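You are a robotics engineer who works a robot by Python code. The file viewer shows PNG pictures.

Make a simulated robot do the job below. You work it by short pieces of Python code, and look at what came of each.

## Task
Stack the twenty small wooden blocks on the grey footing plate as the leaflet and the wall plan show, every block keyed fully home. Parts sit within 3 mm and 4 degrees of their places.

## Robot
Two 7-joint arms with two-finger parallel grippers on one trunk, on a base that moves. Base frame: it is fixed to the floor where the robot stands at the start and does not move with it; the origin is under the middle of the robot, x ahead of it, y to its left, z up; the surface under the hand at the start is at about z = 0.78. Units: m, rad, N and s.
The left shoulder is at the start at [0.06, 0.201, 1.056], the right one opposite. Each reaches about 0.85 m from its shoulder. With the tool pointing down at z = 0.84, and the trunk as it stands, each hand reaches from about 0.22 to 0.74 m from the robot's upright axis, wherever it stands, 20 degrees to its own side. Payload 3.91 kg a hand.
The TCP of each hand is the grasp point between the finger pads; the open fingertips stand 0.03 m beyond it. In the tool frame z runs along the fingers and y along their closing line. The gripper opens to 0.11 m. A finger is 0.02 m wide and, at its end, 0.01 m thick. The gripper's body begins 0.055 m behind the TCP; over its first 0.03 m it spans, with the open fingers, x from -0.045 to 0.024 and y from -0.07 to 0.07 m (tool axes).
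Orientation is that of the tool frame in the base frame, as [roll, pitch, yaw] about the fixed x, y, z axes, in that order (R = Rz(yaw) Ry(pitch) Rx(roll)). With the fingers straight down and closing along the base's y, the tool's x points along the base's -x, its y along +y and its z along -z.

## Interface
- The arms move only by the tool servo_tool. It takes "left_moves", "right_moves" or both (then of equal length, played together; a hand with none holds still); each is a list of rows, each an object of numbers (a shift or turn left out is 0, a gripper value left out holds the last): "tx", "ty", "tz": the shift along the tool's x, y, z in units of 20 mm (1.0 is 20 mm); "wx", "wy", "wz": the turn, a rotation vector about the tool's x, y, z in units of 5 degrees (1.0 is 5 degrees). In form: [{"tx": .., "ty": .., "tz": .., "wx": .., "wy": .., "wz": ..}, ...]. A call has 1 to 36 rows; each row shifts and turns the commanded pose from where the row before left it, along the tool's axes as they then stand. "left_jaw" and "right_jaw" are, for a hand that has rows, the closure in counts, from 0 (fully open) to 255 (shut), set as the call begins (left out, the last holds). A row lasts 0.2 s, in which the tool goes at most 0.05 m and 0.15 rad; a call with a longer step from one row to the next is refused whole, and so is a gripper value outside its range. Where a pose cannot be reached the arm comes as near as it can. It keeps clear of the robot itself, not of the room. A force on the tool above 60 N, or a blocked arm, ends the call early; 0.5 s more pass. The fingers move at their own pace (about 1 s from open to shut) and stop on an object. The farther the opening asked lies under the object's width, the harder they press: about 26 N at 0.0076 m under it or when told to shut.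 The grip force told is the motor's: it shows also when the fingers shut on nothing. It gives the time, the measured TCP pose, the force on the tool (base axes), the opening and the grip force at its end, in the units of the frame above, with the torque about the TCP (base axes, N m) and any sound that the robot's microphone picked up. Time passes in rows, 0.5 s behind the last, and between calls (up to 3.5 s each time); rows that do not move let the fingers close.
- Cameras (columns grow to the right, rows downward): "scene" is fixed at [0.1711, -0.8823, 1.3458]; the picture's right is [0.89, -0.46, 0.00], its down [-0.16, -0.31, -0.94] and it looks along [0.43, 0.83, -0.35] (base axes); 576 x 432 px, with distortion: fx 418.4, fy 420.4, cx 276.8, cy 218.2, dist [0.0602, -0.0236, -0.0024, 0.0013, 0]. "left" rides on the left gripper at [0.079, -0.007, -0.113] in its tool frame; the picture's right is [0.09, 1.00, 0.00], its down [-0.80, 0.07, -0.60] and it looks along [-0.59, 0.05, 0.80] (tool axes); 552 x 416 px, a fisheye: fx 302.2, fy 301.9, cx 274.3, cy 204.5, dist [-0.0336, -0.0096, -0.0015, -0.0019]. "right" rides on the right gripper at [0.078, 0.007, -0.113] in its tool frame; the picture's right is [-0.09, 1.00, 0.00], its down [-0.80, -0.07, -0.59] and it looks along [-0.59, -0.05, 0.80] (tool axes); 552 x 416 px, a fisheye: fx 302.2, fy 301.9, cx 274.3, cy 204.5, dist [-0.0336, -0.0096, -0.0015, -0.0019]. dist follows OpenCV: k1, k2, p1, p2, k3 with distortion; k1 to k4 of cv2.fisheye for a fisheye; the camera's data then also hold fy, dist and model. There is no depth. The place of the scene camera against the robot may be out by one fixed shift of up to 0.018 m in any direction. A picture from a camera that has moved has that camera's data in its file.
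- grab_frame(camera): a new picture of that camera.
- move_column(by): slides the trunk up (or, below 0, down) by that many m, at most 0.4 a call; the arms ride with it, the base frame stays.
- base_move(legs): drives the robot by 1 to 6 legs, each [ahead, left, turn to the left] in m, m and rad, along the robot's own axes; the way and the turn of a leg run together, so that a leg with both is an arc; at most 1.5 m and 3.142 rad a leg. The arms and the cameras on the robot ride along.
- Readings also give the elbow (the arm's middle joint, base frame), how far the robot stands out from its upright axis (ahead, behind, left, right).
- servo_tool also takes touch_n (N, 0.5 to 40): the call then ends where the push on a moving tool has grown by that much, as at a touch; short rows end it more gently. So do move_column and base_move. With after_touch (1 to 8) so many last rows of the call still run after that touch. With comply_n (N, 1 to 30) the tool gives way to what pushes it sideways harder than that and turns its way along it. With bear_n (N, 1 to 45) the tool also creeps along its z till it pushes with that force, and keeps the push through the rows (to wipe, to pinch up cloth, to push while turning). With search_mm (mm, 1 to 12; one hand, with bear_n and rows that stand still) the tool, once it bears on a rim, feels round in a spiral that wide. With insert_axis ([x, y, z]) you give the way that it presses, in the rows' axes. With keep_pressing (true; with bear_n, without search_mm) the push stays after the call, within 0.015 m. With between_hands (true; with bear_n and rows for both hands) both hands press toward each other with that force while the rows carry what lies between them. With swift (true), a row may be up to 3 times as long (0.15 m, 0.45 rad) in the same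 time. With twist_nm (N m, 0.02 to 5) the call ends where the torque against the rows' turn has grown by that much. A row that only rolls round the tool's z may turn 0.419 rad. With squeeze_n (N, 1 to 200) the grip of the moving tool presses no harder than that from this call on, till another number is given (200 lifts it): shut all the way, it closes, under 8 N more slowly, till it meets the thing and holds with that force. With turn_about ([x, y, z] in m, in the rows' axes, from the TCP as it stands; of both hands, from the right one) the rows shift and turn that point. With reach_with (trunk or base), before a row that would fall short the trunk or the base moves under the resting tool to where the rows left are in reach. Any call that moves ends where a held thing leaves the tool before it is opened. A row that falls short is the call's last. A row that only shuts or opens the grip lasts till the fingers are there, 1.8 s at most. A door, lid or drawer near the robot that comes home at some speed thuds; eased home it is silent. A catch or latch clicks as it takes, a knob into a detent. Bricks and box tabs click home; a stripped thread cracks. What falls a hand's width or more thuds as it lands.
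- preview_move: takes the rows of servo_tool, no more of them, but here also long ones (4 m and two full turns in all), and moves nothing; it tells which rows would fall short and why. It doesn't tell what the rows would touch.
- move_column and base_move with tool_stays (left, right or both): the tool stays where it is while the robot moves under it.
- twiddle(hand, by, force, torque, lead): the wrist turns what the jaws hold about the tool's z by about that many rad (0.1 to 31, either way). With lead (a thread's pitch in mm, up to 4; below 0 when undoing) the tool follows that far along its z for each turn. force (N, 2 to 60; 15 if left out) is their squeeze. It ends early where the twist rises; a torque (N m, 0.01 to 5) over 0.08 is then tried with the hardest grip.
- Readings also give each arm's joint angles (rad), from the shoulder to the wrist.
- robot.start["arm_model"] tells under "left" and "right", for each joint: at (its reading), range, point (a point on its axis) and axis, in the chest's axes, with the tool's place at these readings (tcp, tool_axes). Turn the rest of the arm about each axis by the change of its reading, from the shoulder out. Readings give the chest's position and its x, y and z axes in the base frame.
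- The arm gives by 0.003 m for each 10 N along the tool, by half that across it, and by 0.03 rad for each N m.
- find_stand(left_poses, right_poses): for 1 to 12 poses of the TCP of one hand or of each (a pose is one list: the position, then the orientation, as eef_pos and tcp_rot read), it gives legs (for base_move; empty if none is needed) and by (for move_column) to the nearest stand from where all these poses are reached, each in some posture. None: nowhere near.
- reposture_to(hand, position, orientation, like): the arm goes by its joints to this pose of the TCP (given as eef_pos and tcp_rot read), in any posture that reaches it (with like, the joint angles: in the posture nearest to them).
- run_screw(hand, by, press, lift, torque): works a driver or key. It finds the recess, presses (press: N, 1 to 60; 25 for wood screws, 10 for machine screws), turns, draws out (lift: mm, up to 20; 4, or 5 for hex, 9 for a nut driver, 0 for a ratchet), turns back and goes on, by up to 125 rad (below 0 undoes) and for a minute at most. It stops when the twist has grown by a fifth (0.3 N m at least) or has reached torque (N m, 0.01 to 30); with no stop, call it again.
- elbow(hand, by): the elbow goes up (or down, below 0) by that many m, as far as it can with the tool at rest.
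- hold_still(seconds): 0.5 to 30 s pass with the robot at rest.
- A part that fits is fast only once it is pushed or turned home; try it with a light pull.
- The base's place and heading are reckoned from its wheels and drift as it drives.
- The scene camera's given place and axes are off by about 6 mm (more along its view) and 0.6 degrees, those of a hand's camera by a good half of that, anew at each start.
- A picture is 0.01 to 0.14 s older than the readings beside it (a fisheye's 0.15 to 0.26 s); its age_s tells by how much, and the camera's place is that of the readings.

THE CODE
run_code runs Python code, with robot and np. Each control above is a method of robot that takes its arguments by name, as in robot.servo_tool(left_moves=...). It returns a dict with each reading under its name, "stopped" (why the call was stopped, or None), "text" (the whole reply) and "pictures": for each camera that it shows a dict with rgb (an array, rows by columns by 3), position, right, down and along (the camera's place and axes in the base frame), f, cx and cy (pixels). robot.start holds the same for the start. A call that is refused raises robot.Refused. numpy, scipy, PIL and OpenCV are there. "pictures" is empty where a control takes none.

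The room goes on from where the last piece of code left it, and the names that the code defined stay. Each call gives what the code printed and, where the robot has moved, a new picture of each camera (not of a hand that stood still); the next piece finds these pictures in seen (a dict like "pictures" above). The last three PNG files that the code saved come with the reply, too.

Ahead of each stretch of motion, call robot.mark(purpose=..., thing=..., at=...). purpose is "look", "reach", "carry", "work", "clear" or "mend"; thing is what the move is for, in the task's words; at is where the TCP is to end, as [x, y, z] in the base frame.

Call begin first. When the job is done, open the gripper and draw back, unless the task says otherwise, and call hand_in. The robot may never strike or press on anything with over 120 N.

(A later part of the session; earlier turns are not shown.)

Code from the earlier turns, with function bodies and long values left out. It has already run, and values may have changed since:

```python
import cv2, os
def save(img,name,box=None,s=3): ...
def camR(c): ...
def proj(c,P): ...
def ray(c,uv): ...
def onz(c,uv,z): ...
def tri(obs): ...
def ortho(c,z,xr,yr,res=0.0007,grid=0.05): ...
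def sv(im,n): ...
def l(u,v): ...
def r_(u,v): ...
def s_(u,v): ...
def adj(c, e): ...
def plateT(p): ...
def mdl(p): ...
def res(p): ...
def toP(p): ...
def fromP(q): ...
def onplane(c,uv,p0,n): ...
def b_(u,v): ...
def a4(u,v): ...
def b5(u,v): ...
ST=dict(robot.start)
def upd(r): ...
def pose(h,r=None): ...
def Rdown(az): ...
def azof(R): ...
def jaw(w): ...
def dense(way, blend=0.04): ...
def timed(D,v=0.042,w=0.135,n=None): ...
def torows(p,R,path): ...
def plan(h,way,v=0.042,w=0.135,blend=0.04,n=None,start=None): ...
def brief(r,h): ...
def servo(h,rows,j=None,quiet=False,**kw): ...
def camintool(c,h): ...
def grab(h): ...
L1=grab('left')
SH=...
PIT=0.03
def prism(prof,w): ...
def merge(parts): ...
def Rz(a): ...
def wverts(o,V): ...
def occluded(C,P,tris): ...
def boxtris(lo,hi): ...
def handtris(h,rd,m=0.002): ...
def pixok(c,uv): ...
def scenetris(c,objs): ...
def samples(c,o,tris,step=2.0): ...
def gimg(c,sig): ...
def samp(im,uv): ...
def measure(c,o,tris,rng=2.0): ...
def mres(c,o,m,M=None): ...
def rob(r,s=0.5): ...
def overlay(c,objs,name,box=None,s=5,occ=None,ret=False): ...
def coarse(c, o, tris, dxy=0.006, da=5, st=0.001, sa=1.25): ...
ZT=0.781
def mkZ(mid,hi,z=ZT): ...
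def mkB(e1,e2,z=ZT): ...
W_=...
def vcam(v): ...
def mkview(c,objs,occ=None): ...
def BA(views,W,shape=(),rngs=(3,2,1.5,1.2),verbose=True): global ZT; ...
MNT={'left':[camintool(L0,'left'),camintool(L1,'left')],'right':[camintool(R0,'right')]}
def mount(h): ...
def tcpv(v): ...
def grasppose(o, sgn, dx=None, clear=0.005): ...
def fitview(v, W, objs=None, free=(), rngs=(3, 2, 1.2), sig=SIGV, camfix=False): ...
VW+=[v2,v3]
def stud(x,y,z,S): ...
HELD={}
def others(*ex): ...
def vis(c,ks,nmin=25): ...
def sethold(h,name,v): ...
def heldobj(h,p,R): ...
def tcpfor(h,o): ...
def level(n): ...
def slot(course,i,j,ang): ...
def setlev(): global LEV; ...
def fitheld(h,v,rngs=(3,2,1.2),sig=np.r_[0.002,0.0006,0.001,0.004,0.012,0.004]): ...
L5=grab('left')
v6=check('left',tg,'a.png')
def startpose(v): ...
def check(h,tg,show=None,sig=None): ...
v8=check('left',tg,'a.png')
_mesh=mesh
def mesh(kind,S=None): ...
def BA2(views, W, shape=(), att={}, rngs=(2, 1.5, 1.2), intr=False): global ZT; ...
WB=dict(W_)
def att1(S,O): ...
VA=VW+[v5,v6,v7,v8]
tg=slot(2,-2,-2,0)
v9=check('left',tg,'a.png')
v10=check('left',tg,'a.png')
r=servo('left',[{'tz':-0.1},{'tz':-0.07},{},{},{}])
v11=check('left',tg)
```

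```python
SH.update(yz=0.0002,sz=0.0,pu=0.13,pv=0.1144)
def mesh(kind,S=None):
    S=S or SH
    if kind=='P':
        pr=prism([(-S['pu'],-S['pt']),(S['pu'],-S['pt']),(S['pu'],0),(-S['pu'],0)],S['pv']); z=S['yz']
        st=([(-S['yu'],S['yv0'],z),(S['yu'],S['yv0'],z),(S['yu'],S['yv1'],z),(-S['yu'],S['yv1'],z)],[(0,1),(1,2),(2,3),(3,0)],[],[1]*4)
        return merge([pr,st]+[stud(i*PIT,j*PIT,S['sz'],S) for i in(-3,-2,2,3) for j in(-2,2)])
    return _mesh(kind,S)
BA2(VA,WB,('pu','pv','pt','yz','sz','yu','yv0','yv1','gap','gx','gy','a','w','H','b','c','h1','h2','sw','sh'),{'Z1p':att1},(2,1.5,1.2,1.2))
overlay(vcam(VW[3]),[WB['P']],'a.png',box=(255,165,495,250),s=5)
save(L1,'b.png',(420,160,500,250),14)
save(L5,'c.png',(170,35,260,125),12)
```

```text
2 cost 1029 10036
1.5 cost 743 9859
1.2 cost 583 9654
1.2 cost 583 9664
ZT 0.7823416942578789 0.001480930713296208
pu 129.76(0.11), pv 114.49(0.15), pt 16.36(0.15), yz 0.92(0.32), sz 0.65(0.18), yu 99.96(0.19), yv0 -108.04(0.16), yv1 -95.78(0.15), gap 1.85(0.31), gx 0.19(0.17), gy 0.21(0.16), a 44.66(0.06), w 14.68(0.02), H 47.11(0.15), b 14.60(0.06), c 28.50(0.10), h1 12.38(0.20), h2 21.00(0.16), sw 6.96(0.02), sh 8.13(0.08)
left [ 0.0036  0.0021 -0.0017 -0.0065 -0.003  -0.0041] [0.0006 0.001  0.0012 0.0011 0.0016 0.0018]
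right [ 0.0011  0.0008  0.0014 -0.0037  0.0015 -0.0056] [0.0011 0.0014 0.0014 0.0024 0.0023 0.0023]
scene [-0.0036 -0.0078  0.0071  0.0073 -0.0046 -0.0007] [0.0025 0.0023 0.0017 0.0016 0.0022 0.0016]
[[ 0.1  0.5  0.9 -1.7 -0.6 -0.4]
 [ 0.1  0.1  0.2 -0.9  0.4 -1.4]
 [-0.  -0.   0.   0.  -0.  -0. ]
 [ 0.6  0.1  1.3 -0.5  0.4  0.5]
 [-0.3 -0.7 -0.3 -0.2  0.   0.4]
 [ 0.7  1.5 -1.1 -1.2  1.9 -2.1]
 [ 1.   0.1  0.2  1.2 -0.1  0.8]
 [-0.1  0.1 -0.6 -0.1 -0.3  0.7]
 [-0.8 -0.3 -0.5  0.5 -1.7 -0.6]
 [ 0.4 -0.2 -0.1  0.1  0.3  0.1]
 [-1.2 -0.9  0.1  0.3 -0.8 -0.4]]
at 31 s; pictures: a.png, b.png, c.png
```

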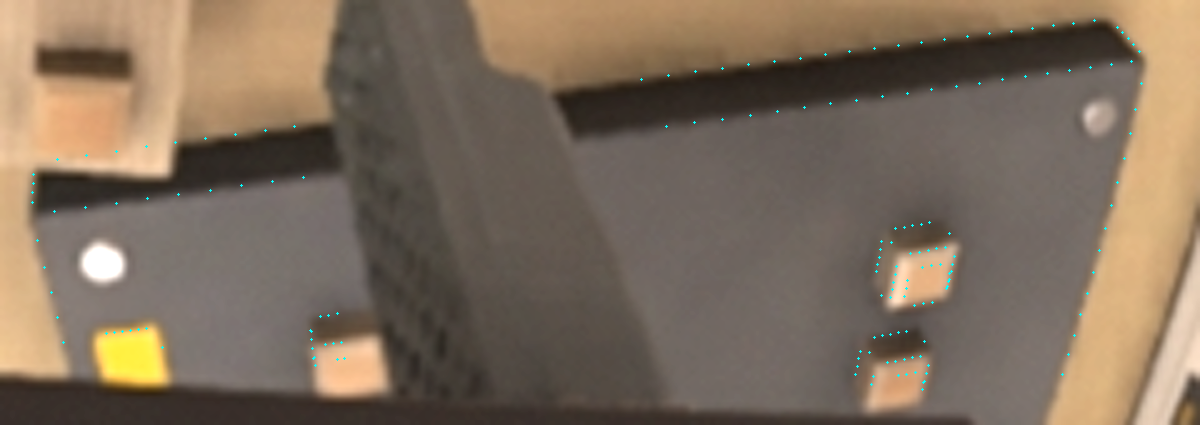

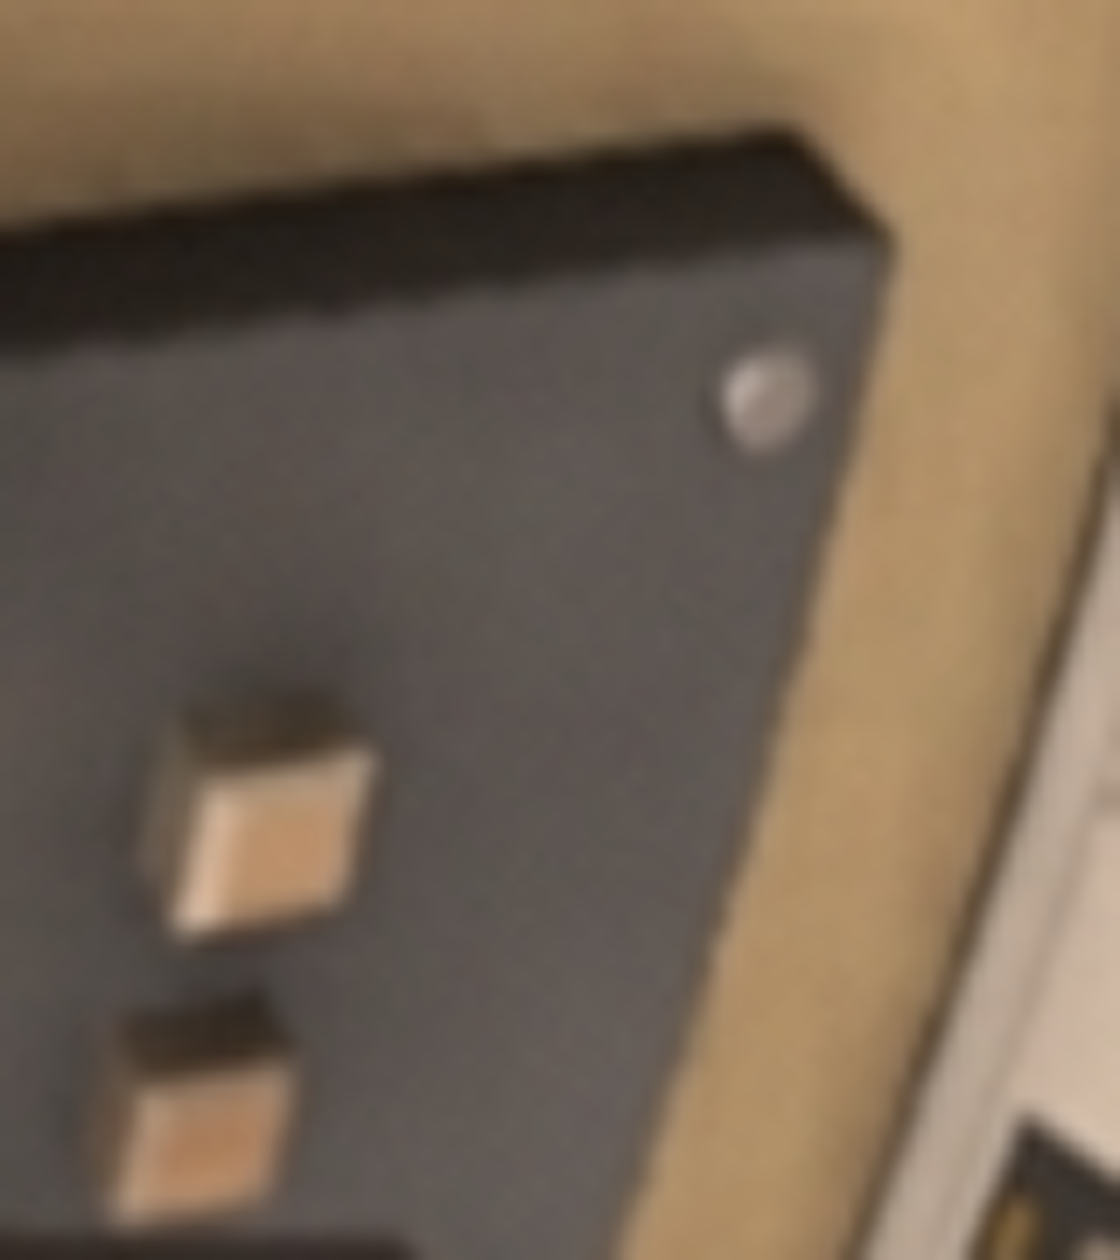

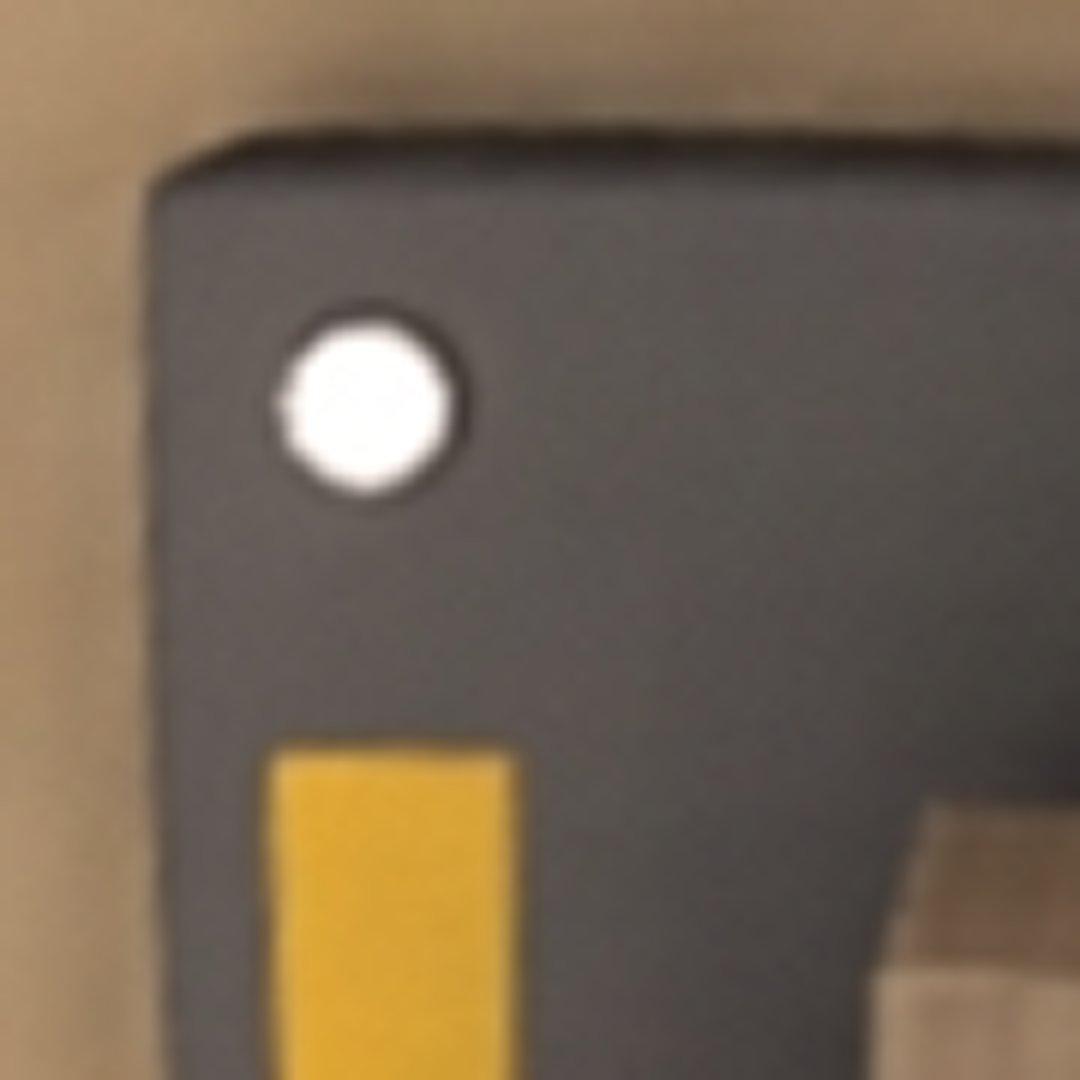

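```python
p=tcpv(v11)[0]
robot.mark(purpose='work',thing='lift stepped block 1 clear and press it home again',at=(p-[0,0,0.002]).tolist())
r=servo('left',[{'tz':-0.25,'ty':0.01},{'tz':-0.3,'ty':0.01},{}]+[{'tz':0.25}]*2+[{'tz':0.2}]*5,touch_n=30)
print(r.get('left_mean force'))
v12=check('left',tg); print(tcpv(v12)[0])
```

```text
left t 33.3 stop: stopped in row 10 (left hand): the force on the tool changed by as much as was asked; the commanded pose now lies on the row's line, as far along as the tool got pos [0.3962, 0.053, 0.8748] rot [-3.139, 0.001, 1.849] F [-0.3, -0.7, 2.3] M [-0.03, -0.04, 0.0] w 0.0132 g 25.8
   | left joints allow a turn about the tool's z of: [2.967, -4.712]
   | stops so far: 1, the hardest at 99 N
   | stopped in row 10 (left hand): the force on the tool changed by as much as was asked; the commanded pose now lies on the row's line, as far along as the tool got
None
{'P': (262, 0.78)} [ 0.     -0.0004  0.0003  0.0004 -0.0007  0.0004]
held shift mm [ 0.1952 -0.1488 -0.3908] deg [0.0162 0.1083 0.0138] fit 253 0.78
ERR mm [0.46 0.14 1.41] deg [-0.41  0.04 -0.24] in hand [-3.3  0.8 74.6]
[0.3971 0.0522 0.8745]
at 33 s; pictures: scene
```

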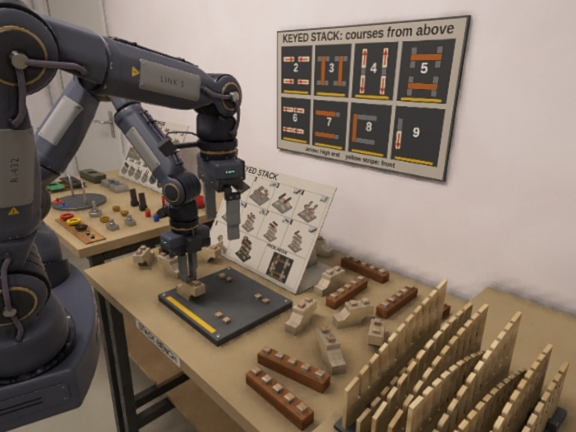

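```python
robot.mark(purpose='work',thing='light pull on stepped block 1, then seat it',at=tcpv(v12)[0].tolist())
r=servo('left',[{'tz':-0.1},{'tz':-0.1},{},{'tz':0.1},{'tz':0.1},{'tz':0.08},{'tz':0.08},{'tz':0.08}],touch_n=6)
v12=check('left',tg); print(tcpv(v12)[0])
```

```text
left t 35.4 stop: stopped in row 8 (left hand): the force on the tool changed by as much as was asked; the commanded pose now lies on the row's line, as far along as the tool got pos [0.3961, 0.0535, 0.8767] rot [-3.139, 0.001, 1.847] F [0.1, -0.3, 2.6] M [-0.01, -0.04, 0.02] w 0.0132 g 25.7
   | left joints allow a turn about the tool's z of: [2.967, -4.712]
   | stops so far: 1, the hardest at 99 N
   | stopped in row 8 (left hand): the force on the tool changed by as much as was asked; the commanded pose now lies on the row's line, as far along as the tool got
{'P': (260, 0.77)} [ 0.     -0.0004  0.0002  0.0002 -0.0005  0.0008]
held shift mm [-0.0156  0.003  -0.0352] deg [-0.0679 -0.0733 -0.001 ] fit 258 0.78
ERR mm [-0.13 -0.14  1.61] deg [-0.31 -0.05 -0.29] in hand [-3.3  0.8 74.5]
[0.3966 0.0527 0.8746]
at 35 s; pictures: scene
```

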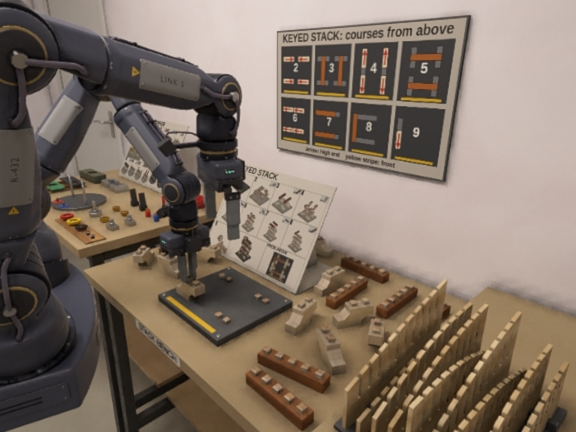

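```python
W_.update({k:WB[k] for k in W_ if k!='Z1'})
def setlev():
    global LEV
    H,B=SH['H'],SH['bh']; LEV={k:v+0.0014 for k,v in {2:0,3:H,4:H+B,5:2*H+B,6:2*H+2*B,7:3*H+2*B,8:3*H+3*B,9:3*H+4*B}.items()}
setlev(); PLACED={'Z1':(2,-2,-2,0)}; W_['Z1']=slot(*PLACED['Z1']); HELD.clear()
FT={'left':0.0278,'right':0.029}
def toP(p): return (np.asarray(p)-W_['P']['p'])@W_['P']['R']
def fromP(q): return W_['P']['p']+np.asarray(q,float)@W_['P']['R'].T
def boxpts(lo,hi,d=0.012):
    ax=[np.linspace(a,b,max(2,int(np.ceil((b-a)/d))+1)) for a,b in zip(lo,hi)]; G=np.stack(np.meshgrid(*ax,indexing='ij'),-1).reshape(-1,3)
    return G[(np.isclose(G,lo)|np.isclose(G,hi)).any(1)]
def handpts(w):
    parts={}
    f=[]
    for sg in(-1,1):
        for th,z0,z1 in((0.01,0.012,0.03),(0.016,-0.01,0.012),(0.021,-0.055,-0.01)):
            ys=sorted([sg*w/2,sg*(w/2+th)]); f.append(boxpts((-0.01,ys[0],z0),(0.01,ys[1],z1),0.005))
    parts['finger']=np.concatenate(f)
    parts['body']=np.concatenate([boxpts((-0.024,-0.07,-0.085),(0.024,0.07,-0.055)),boxpts((-0.048,-0.025,-0.125),(-0.02,0.025,-0.055)),boxpts((-0.036,-0.07,-0.125),(0.036,0.07,-0.08))])
    parts['wrist']=np.array([(r*np.cos(a),r*np.sin(a),z) for z,r in((-0.13,.045),(-0.15,.045),(-0.17,.05),(-0.19,.06),(-0.21,.06),(-0.23,.06),(-0.25,.045)) for a in np.arange(0,6.28,0.3)])
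    parts['cam']=boxpts((0.04,-0.03,-0.16),(0.115,0.03,-0.098))
    return parts
def sdbox(P,lo,hi):
    c=(np.array(lo)+hi)/2; q=np.abs(P-c)-(np.array(hi)-lo)/2; return np.linalg.norm(np.maximum(q,0),axis=1)+np.minimum(q.max(1),0)
LEAF=dict(u0=-0.30,u1=0.098,v0=0.160,z0=-0.016,v1=0.309,z1=0.245)
def sdenv(P):
    Q=toP(P); out={}; Lf=LEAF; d=np.array([Lf['v1']-Lf['v0'],Lf['z1']-Lf['z0']]); Ln=np.linalg.norm(d); d/=Ln; q=Q[:,1:]-[Lf['v0'],Lf['z0']]
    out['leaflet']=sdbox(np.c_[Q[:,0],q@d,q@[d[1],-d[0]]],(Lf['u0'],0,0),(Lf['u1'],Ln,0.005))
    out['wall']=WALLV-Q[:,1]
    out['table']=sdbox(Q,(-0.43,-0.19,-0.05),(0.43,0.46,-SH['pt'])); out['plate']=sdbox(Q,(-0.13,-0.115,-0.02),(0.13,0.115,0))
    out['sideL']=sdbox(Q,(-1.2,-0.2,-0.05),(-0.46,0.46,0.03)); out['sideR']=sdbox(Q,(0.46,-0.2,-0.05),(1.2,0.46,0.04)); out['rack']=sdbox(Q,(0.49,-0.14,0),(1.0,0.3,0.16))
    return out
WALLV=0.455
def sdobj(P,o):
    Q=(P-o['p'])@o['R']; w=SH['w']
    if o['k']=='B': return np.minimum(sdbox(Q,(-0.075,-w,0),(0.075,w,0.0225)),sdbox(Q,(-0.067,-0.007,0),(0.067,0.007,0.033)))
    return np.minimum.reduce([sdbox(Q,(-0.045,-w,0),(0.015,w,0.021)),sdbox(Q,(-0.022,-w,0.012),(0.022,w,0.035)),sdbox(Q,(-0.015,-w,0.026),(0.045,w,0.047)),sdbox(Q,(-0.007,-0.007,0.04),(0.037,0.007,0.058))])
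def clearance(h,path,w,skip=(),top=4,held=True):
    parts=handpts(w); res={}
    if held and h in HELD:
        n,hp,hR=HELD[h]; k=W_[n]['k']; parts['held']=boxpts((-0.045 if k=='Z' else -0.075,-0.015,0),(0.045 if k=='Z' else 0.075,0.015,0.022),0.01); 
        if k=='Z': parts['held']=np.concatenate([boxpts((-0.045,-0.015,0),(0.015,0.015,0.021),0.01),boxpts((-0.015,-0.015,0.026),(0.045,0.015,0.057),0.01)])
        parts['held']=parts['held']@hR.T+hp; skip=list(skip)+[n]
    for i,(p,R) in enumerate(path):
        for pn,X in parts.items():
            P=X@R.T+p; d=sdenv(P)
            for k,o in W_.items():
                if k!='P' and k not in skip and np.linalg.norm(o['p']-p)<0.3: d[k]=sdobj(P,o)
            for k,a in d.items():
                m=a.min()
                if m<res.get((pn,k),(9,))[0]: res[(pn,k)]=(m,i)
    out=sorted(res.items(),key=lambda a:a[1][0]); print('  clear:',', '.join('%s-%s %.0fmm@%d'%(k[0],k[1],v[0]*1000,v[1]) for k,v in out[:top])); return out
def grasppose(h,o,sgn,dx=None,tip=None):
    if dx is None: dx=-0.008 if o['k']=='Z' else 0
    if tip is None: tip=0.015 if o['k']=='Z' else 0.004
    return o['p']+o['R']@np.array([dx,0,FT[h]+tip]),Rdown(azof(o['R'])+(0 if sgn>0 else np.pi))
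def hoverpose(h,o,sgn,dx=None,gap=0.013):
    return grasppose(h,o,sgn,dx,(0.0575 if o['k']=='Z' else 0.033)+gap)
def startpose(v):
    p,R=tcpv(v); h=v['c']['name']; F=np.array(v['c']['rd'][h+'_wrist_force'],float); F=np.where(np.abs(F)>1.5,F,0); f=R.T@F
    return p-R@(f*[0.00018,0.00018,0.00037]),R
def ok(pv): 
    t=pv['text']; 
    if t.strip()!='every row is in reach': print('PREVIEW',t)
    return t.strip()=='every row is in reach'
def look(h,free=(),show=None,rngs=(5,3,2,1.2)):
    c=grab(h); MNT[h].append(camintool(c,h)); v=mkview(c,vis(c,others(*free)),list(W_)); b={k:dict(W_[k]) for k in free}
    if v['objs'] and free: fitview(v,W_,rngs=rngs[:2])
    print(fitview(v,W_,free=free,rngs=rngs),(v['e']*1000).round(1))
    for k in free: print(' ',k,'shift mm',((W_[k]['p']-b[k]['p'])*1000).round(1),'deg',round(np.degrees(azof(b[k]['R'].T@W_[k]['R'])),1))
    if show: overlay(vcam(v),list(W_.values()),show,box=(40,0,520,245))
    return v
p0,R0_=startpose(v12); hp,hR=hoverpose('left',W_['Z4'],-1)
rows,path=plan('left',[(p0+[0,0,0.045],R0_),(hp+[-0.008,-0.01,0.025],hR),(hp,hR)],start=(p0,R0_),blend=0.03)
clearance('left',path,0.052); clearance('left',[grasppose('left',W_['Z4'],-1)],0.052)
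rows=[{},{}]+rows
if ok(robot.preview_move(left_moves=rows)):
    robot.mark(purpose='reach',thing='stepped block 2 (course 2, back left)',at=hp.tolist())
    r=servo('left',rows,jaw(0.052)); v=look('left',['Z4'],'a.png')
```

```text
clear: finger-Z1 14mm@0, finger-Z4 22mm@9, finger-leaflet 49mm@9, finger-plate 57mm@0
  clear: finger-Z4 11mm@0, finger-table 13mm@0, finger-leaflet 21mm@0, body-leaflet 32mm@0
left t 38.6 stop: None pos [0.502, 0.2755, 0.8834] rot [3.141, -0.003, 2.131] F [0.7, -0.5, 0.0] M [0.0, 0.04, -0.02] w 0.052 g 0.1
   | left joints allow a turn about the tool's z of: [2.443, -4.887]
   | stops so far: 1, the hardest at 99 N
{'P': (74, 1.0), 'Z2': (363, 0.8), 'B1': (90, 0.67), 'Z4': (342, 0.74)} [-0.5 -1.9  0.   1.3  0.3 -1.7]
  Z4 shift mm [0.1 0.3 0. ] deg -0.0
at 39 s; pictures: scene, left, a.png
```

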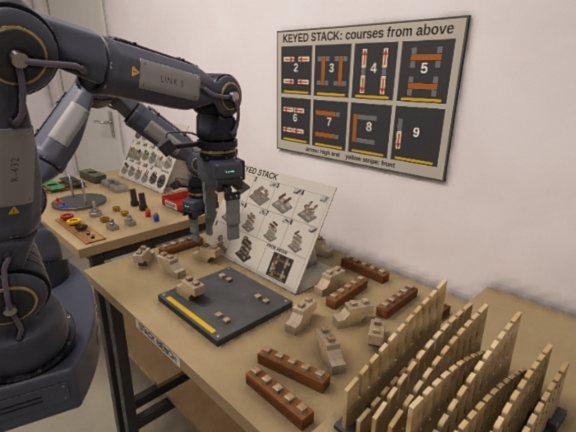

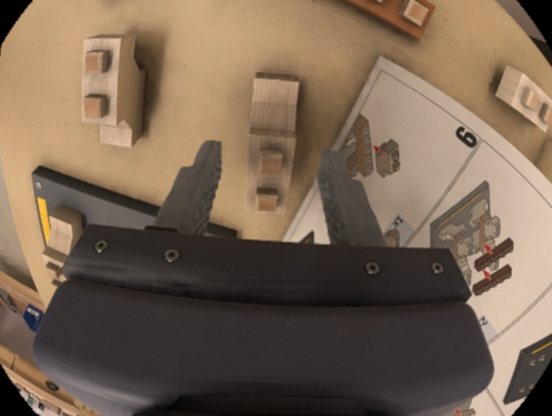

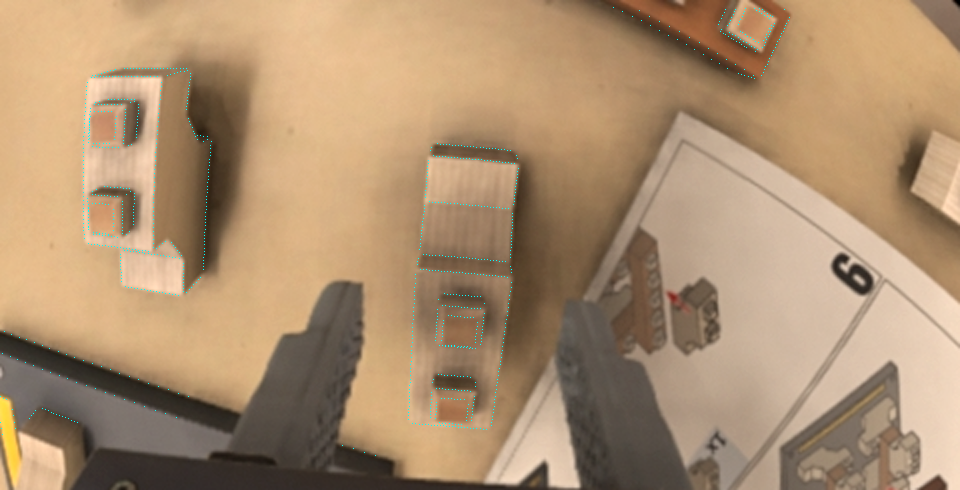

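```python
vZ4=v
save(np.rot90(v['c']['rgb'][40:330,330:552],-1).copy(),'b.png',None,5)
def pick(h,name,sgn,v,thing,dx=None,tip=None):
    p0,R0_=startpose(v); g,Rg=grasppose(h,W_[name],sgn,dx,tip)
    mid=np.r_[g[:2],max(p0[2]-0.012,g[2]+0.005)]
    rows,path=plan(h,[(mid,Rg),(g,Rg)],v=0.012,start=(p0,R0_),blend=0.008)
    cl=clearance(h,path,ST[h+'_grip_width'])
    if cl[0][1][0]<0.001: print('too tight'); return None
    robot.mark(purpose='reach',thing=thing,at=g.tolist())
    r=servo(h,rows,touch_n=8)
    if r['stopped']: return None
    r=servo(h,[{}],255)
    if r['stopped'] or not 0.027<r[h+'_grip_width']<0.031: return None
    c=grab(h); v=mkview(c,vis(c,others(name)),list(W_)); b=W_[name]['p'].copy()
    if not v['objs']: print(fitview(v,W_,[name],rngs=(5,3)))
    print(fitview(v,W_,free=[name],rngs=(5,3,2,1.2)),(v['e']*1000).round(1),'moved',((W_[name]['p']-b)*1000).round(1))
    sethold(h,name,v); return v
def carry(h,v,sl,thing,via=None,lift=0.06,over=0.03,show='a.png',blend=0.035,above=0.018):
    tg=slot(*sl); gp,gR=tcpfor(h,tg); hov=gp+[0,0,above]; p0,R0_=startpose(v)
    way=via(p0,R0_,hov,gR) if via else [(p0+[0,0,lift],R0_),(hov+[0,0,over],gR)]
    rows,path=plan(h,way+[(hov,gR)],start=(p0,R0_),blend=blend)
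    cl=clearance(h,path[1:],0.029)
    if cl[0][1][0]<0.003: print('too tight'); return None
    if not ok(robot.preview_move(**{h+'_moves':rows})): return None
    robot.mark(purpose='carry',thing=thing,at=hov.tolist())
    r=servo(h,rows)
    return check(h,tg,show,sig=TIGHT)
TIGHT=np.r_[0.002,0.0004,0.0004,0.003,0.012,0.003]
def seat(h,v,sl,thing,touch=8,extra=0.006,off=(0,0),show='a.png'):
    tg=slot(*sl); tg2=dict(tg,p=tg['p']+W_['P']['R']@np.r_[off,0]); p0,R0_=startpose(v); gp,gR=tcpfor(h,tg2); z0=p0[2]-gp[2]
    zs=[z for z in (0.0155,0.013,0.0105,0.008,0.0055,0.003,0.001,-0.001,-0.003,-0.005,-0.007,-0.009) if -extra-1e-4<z<z0-0.0005]
    rows=torows(p0,R0_,[(gp+[0,0,z],gR) for z in zs])
    robot.mark(purpose='work',thing=thing,at=gp.tolist())
    r=servo(h,rows,touch_n=touch)
    return check(h,tg,show,sig=TIGHT)
v=pick('left','Z4',-1,v,'stepped block 2 (course 2, back left)')
if v: v=carry('left',v,(2,-2,2,0),'stepped block 2 to course 2, back left',lift=0.05,over=0.022)
```

```text
clear: finger-Z4 11mm@3, finger-table 13mm@7, finger-leaflet 21mm@7, body-leaflet 31mm@7
left t 41.4 stop: None pos [0.5063, 0.2733, 0.8253] rot [3.135, 0.007, 2.132] F [-0.2, -0.1, -0.1] M [-0.01, 0.0, -0.05] w 0.052 g 0.1
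   | left joints allow a turn about the tool's z of: [2.618, -4.887]
   | stops so far: 1, the hardest at 99 N
left t 42.4 stop: None pos [0.5067, 0.2728, 0.8247] rot [3.14, 0.004, 2.132] F [0.2, 0.2, 0.2] M [-0.04, 0.0, 0.0] w 0.029 g 26.2
   | left joints allow a turn about the tool's z of: [2.618, -4.887]
   | stops so far: 1, the hardest at 99 N
{'Z2': (374, 0.73), 'B1': (116, 0.73), 'Z4': (276, 0.77)} [ 0.5 -1.2 -0.1 -0.3 -0.1 -1. ] moved [1.1 0.4 0. ]
in hand Z4 [-6.6986  0.9431 41.0895] [ 0.0994  0.2641 -0.1009]
  clear: held-plate 19mm@6, finger-plate 30mm@6, held-table 36mm@6, finger-table 47mm@6
left t 44.4 stop: None pos [0.5083, 0.0901, 0.8624] rot [3.14, 0.007, 1.849] F [0.3, 0.1, -1.4] M [0.0, 0.01, 0.0] w 0.029 g 26.0
   | left joints allow a turn about the tool's z of: [2.618, -4.712]
   | stops so far: 1, the hardest at 99 N
{'P': (125, 0.77), 'Z1': (309, 0.85)} [ 0.001   0.0008 -0.0002  0.0007  0.     -0.001 ]
held shift mm [ 0.1666 -0.0073  0.0336] deg [ 0.0585  0.2334 -0.0494] fit 268 0.75
ERR mm [ 0.08 -0.92 20.53] deg [-0.07  0.16  0.16] in hand [-6.5  0.9 41.1]
at 44 s; pictures: scene, left, b.png, a.png
```

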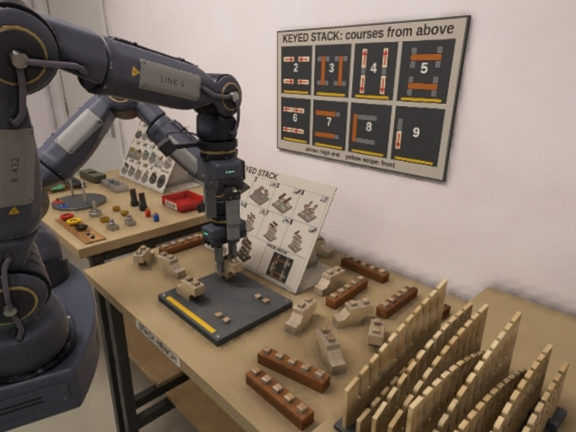

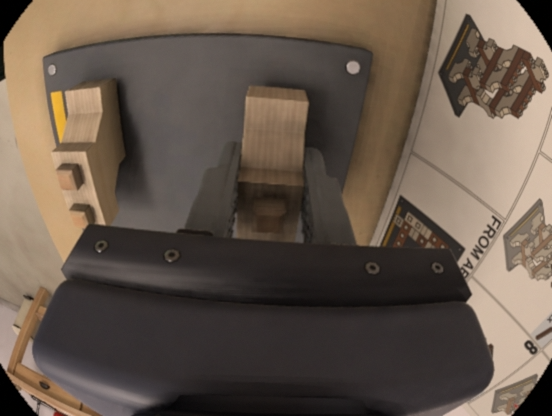

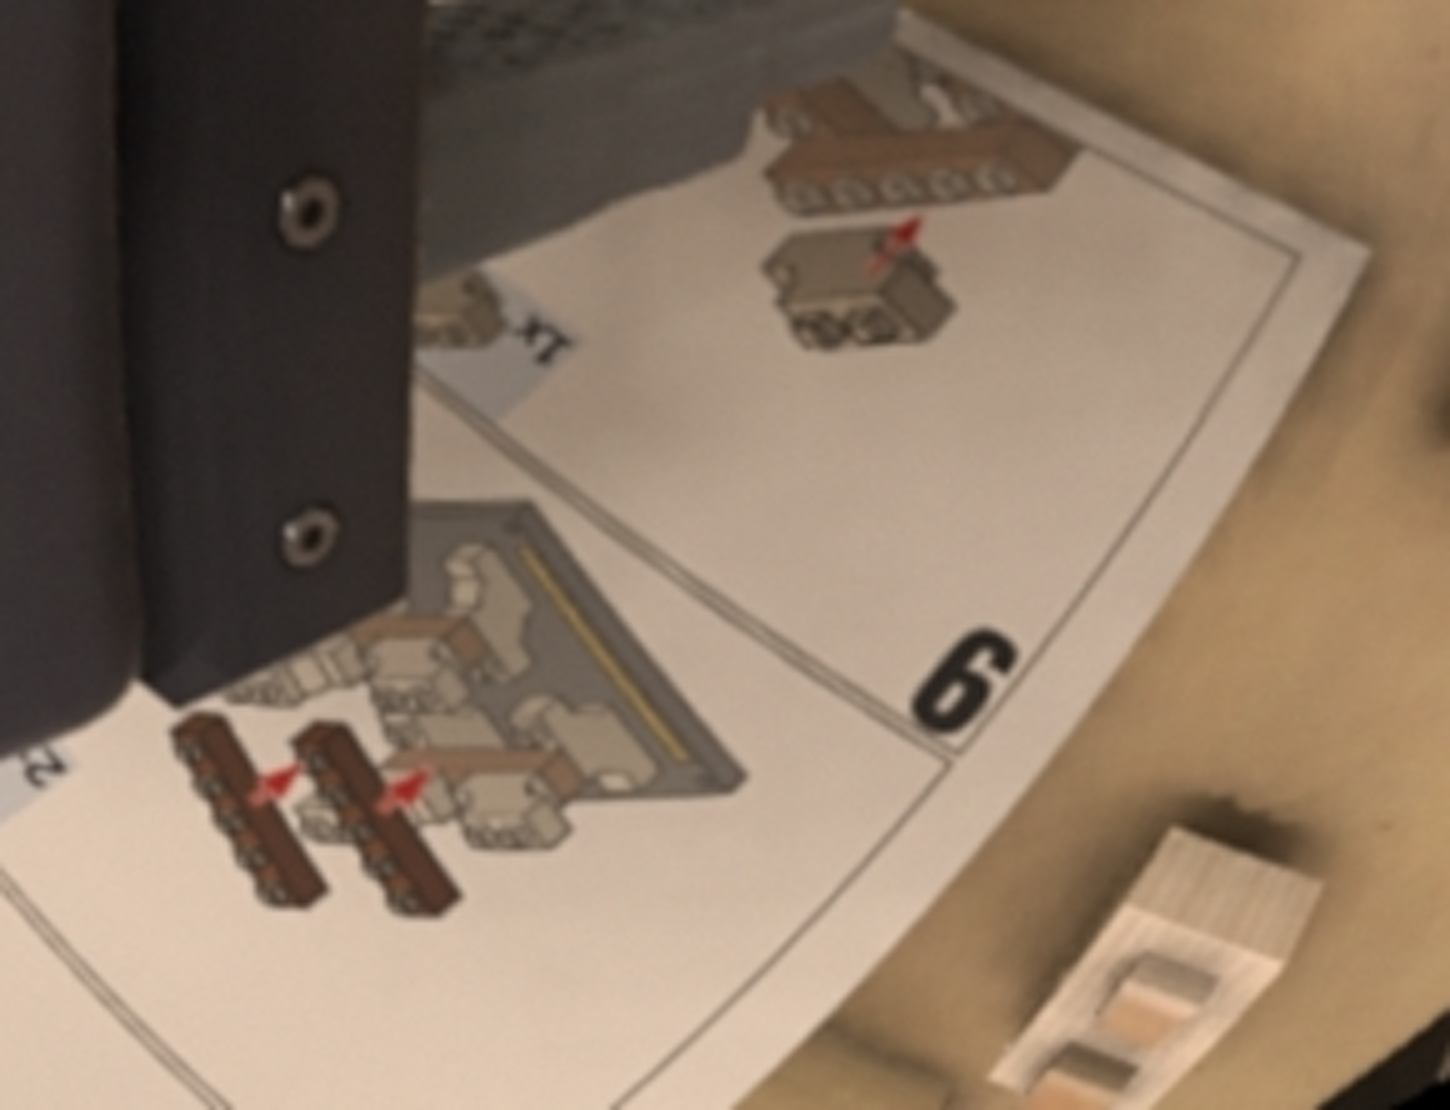

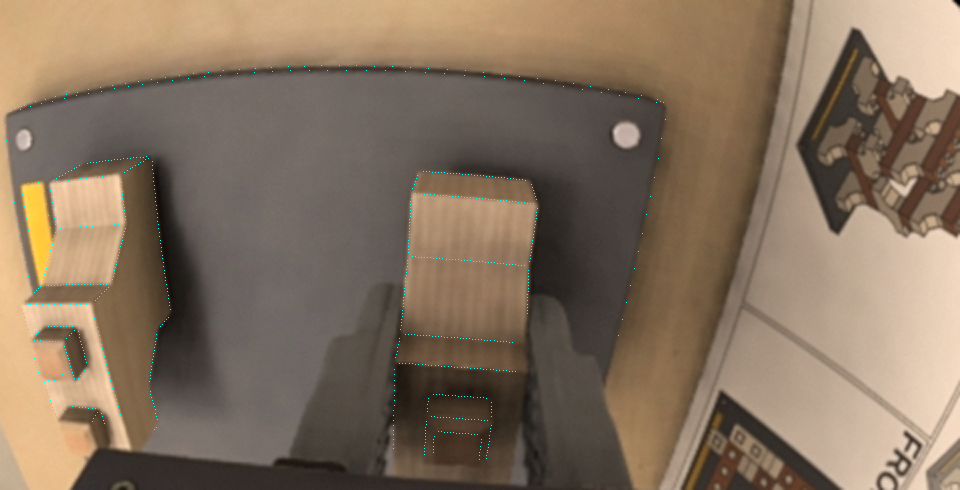

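```python
vH2=v
def brief(r,h):
    print(h,'t',r.get('t'),'pos',r[h+'_eef_pos'],'F',r[h+'_wrist_force'],'M',r[h+'_moment'],'w',r[h+'_grip_width'],'STOP: '+r['stopped'][:75] if r['stopped'] else '')
    for ln in r['text'].split('\n'):
        if not ln.startswith(('t:','left_','right_','trunk travel','robot x','stands out','chest ','left joints','right joints','stops so far','stopped in row')): print('   |',ln)
def leafview(v,u=(-0.31,0.11),s_=(0,0.31),res=0.0003):
    Lf=LEAF; d=np.array([0,Lf['v1']-Lf['v0'],Lf['z1']-Lf['z0']]); d/=np.linalg.norm(d)
    U,S=np.meshgrid(np.arange(u[0],u[1],res),np.arange(s_[1],s_[0],-res)); Q=np.array([0,Lf['v0'],Lf['z0']])+U[...,None]*[1,0,0]+S[...,None]*d
    uv=proj(vcam(v),fromP(Q)).astype(np.float32); return cv2.remap(np.ascontiguousarray(v['c']['rgb']),uv[...,0],uv[...,1],cv2.INTER_CUBIC)
sv(leafview(vH2,(-0.22,0.02),(0,0.2),0.0002),'b.png'); sv(leafview(vZ4,(-0.31,-0.16),(0,0.24),0.0002),'c.png')
v=seat('left',v,(2,-2,2,0),'key stepped block 2 home')
```

```text
left t 47.0 pos [0.5102, 0.0895, 0.8423] F [-2.7, -0.3, -1.3] M [0.05, 0.1, 0.04] w 0.029 STOP: stopped in row 10 (left hand): the force on the tool changed by as much as 
{'P': (125, 0.8), 'Z1': (290, 0.84)} [ 0.0001  0.0002 -0.0004  0.0014 -0.001  -0.0026]
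held shift mm [ 0.0111 -0.0296 -0.0574] deg [ 0.035   0.0352 -0.0384] fit 261 0.76
ERR mm [0.11 0.07 0.14] deg [-0.24  0.35 -0.15] in hand [-6.5  0.9 41.1]
at 47 s; pictures: scene, left, b.png, c.png, a.png
```

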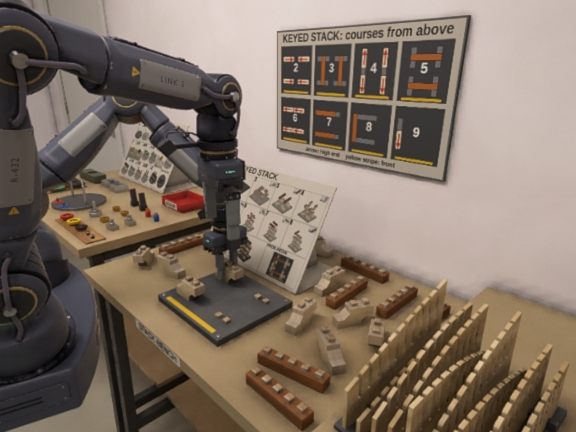

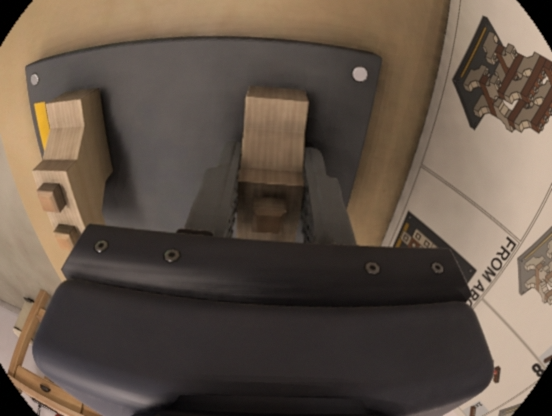

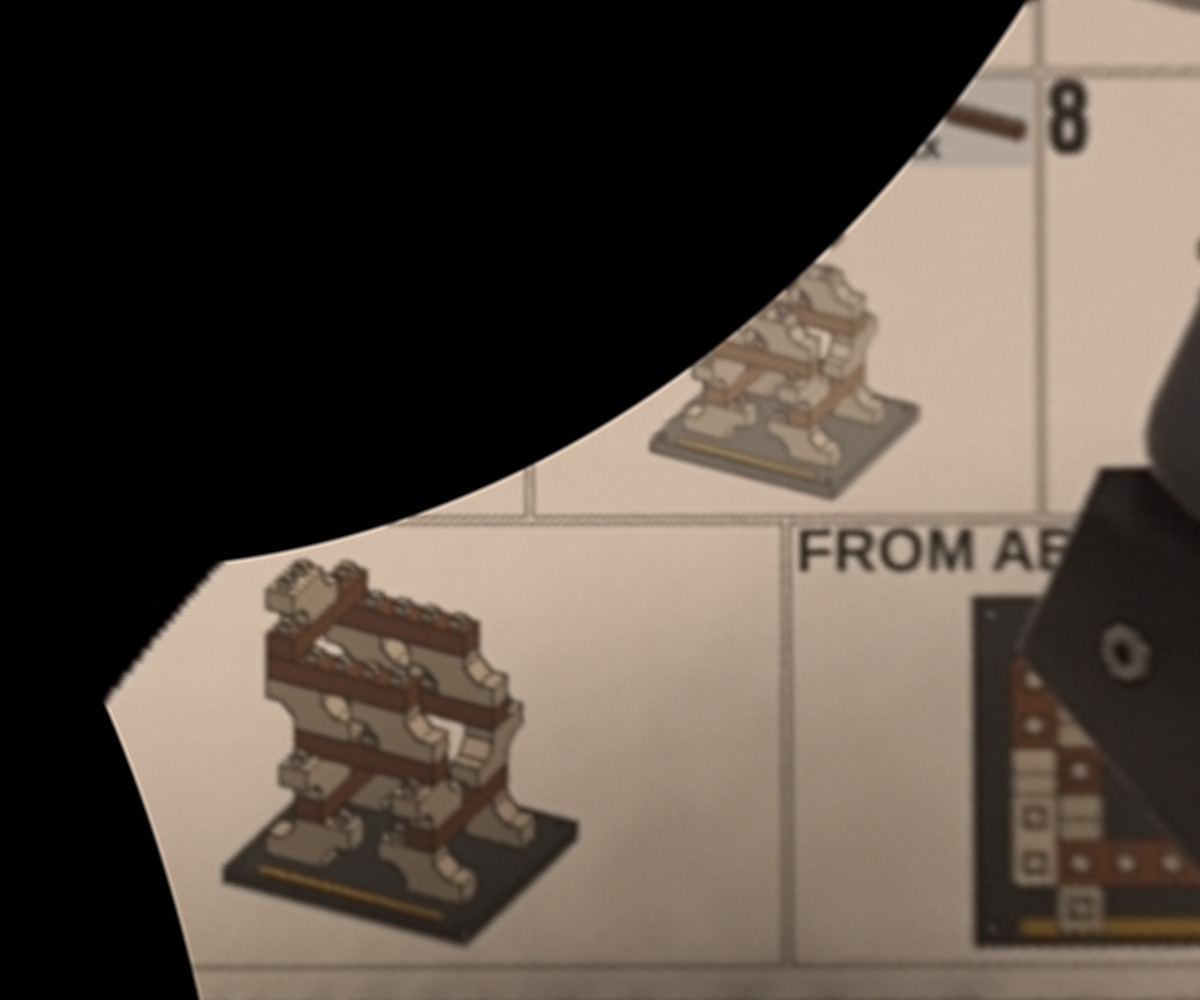

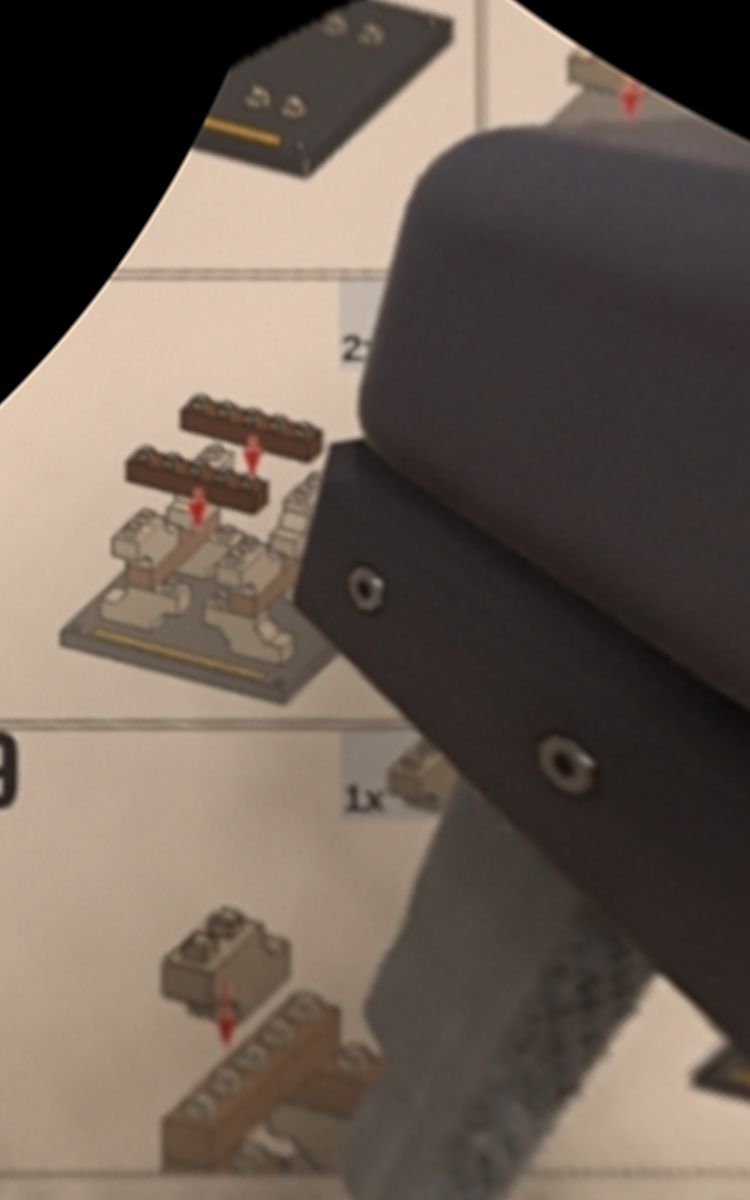

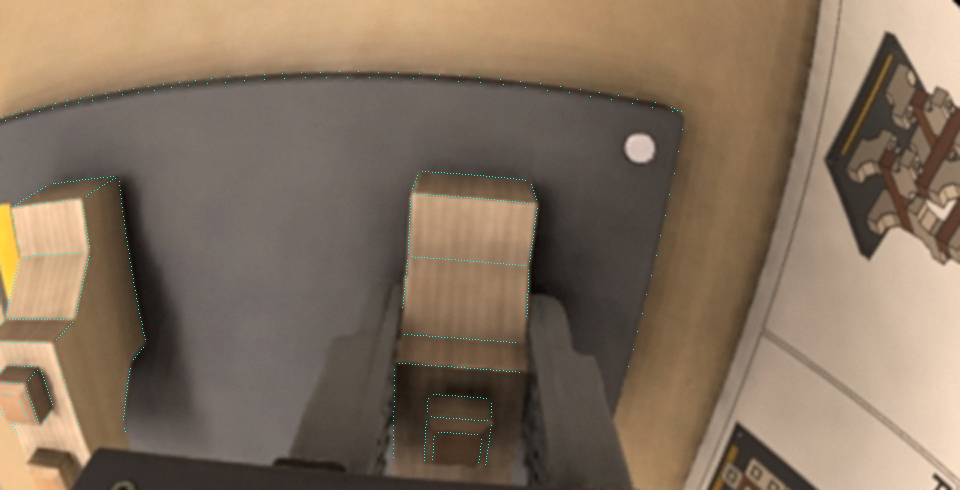

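```python
vS2=v
c=vcam(vZ4)
print('leaf corner',toP(onz(c,(380,57),ZT+0.003)))
def unrot(u,v,s=5,box=(330,40,552,330)):
    # pixel of the rot90(-1) crop -> source pixel
    return np.array([box[0]+(v+0.5)/s-0.5,box[3]-1-((u+0.5)/s-0.5)])
a=onz(c,unrot(1180,828),ZT+0.026); b=onz(c,unrot(1322,880),ZT+0.026); a2=onz(c,unrot(1125,903),ZT+0.047); b2=onz(c,unrot(1283,962),ZT+0.047); print(toP(a),toP(b),toP(a2),toP(b2))
hi=onz(c,unrot(1150,1010),ZT+0.057); mid=onz(c,unrot(1075,1095),ZT+0.057); print(toP(hi),toP(mid))
W_['Z11']=mkZ(mid,hi,ZT); tris=scenetris(c,list(W_.values())); 
vS0=VW[2]; cs=vcam(vS0)
W_['Z9']=mkZ(onz(cs,b5(200,283),ZT+0.057),onz(cs,b5(238,263),ZT+0.057),ZT)
W_['Z7']=mkZ(onz(cs,b5(320,435),ZT+0.057),onz(cs,b5(379,424),ZT+0.057),ZT)
W_['Z8']=mkZ(onz(cs,b5(438,527),ZT+0.057),onz(cs,b5(433,568),ZT+0.057),ZT)
W_['B4']=mkB(onz(cs,b5(219,400),ZT+0.032),onz(cs,b5(352,314),ZT+0.032),ZT)
W_['B5']=mkB(onz(cs,b5(475,449),ZT+0.032),onz(cs,b5(600,358),ZT+0.032),ZT)
W_['B6']=mkB(onz(cs,b5(289,207),ZT+0.032),onz(cs,b5(461,278),ZT+0.032),ZT)
new=['Z9','Z7','Z8','B4','B5','B6']
vS0['occ']=new+['Z5','Z6']; print(fitview(vS0,W_,[],new,rngs=(2,1.5,1.2),camfix=True))
for k,o in W_.items(): print(k,o['p'][:2],'UV',toP(o['p'])[:2],'az plate',round(np.degrees(azof(W_['P']['R'].T@o['R']))))
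overlay(cs,[W_[k] for k in new],'a.png',box=(290,225,470,365),s=7)
overlay(c,[W_['Z11']],'b.png',box=(470,40,552,150),s=8)
```

```text
leaf corner [-0.3239  0.1584 -0.0134]
[-0.3526  0.2503  0.0096] [-0.3795  0.2468  0.0096] [-0.3514  0.2507  0.0306] [-0.3796  0.2472  0.0306]
[-0.3668  0.2597  0.0406] [-0.3711  0.2889  0.0406]
{'Z9': (53, 0.82), 'Z7': (67, 0.84), 'Z8': (49, 0.82), 'B4': (79, 0.82), 'B5': (88, 0.87), 'B6': (58, 0.68)}
P [0.472  0.0088] UV [0. 0.] az plate 0
Z1 [0.3977 0.0498] UV [-0.06 -0.06] az plate 0
Z2 [0.3934 0.2347] UV [-0.2389 -0.0128] az plate -172
Z4 [0.5131 0.083 ] UV [-0.0599  0.0601] az plate 0
Z3 [0.3353 0.3324] UV [-0.3488 -0.0415] az plate -48
Z5 [ 0.599  -0.1553] UV [0.1928 0.0766] az plate 100
Z6 [ 0.5893 -0.2891] UV [0.3188 0.0301] az plate 153
B1 [0.4631 0.3854] UV [-0.3643  0.096 ] az plate 90
B2 [ 0.5016 -0.2895] UV [ 0.2948 -0.0543] az plate 13
B3 [ 0.4436 -0.3398] UV [ 0.327  -0.1239] az plate -1
Z11 [0.6468 0.4455] UV [-0.3711  0.2891] az plate -82
Z9 [ 0.7462 -0.0515] UV [0.134  0.2467] az plate 90
Z7 [ 0.7088 -0.2042] UV [0.2703 0.1684] az plate 64
Z8 [ 0.7097 -0.2873] UV [0.3504 0.1462] az plate -60
B4 [ 0.7685 -0.1021] UV [0.1887 0.2541] az plate 94
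B5 [ 0.8548 -0.193 ] UV [0.3    0.3118] az plate 92
B6 [ 0.8884 -0.0171] UV [0.1404 0.3929] az plate -1
at 47 s; pictures: a.png, b.png
```

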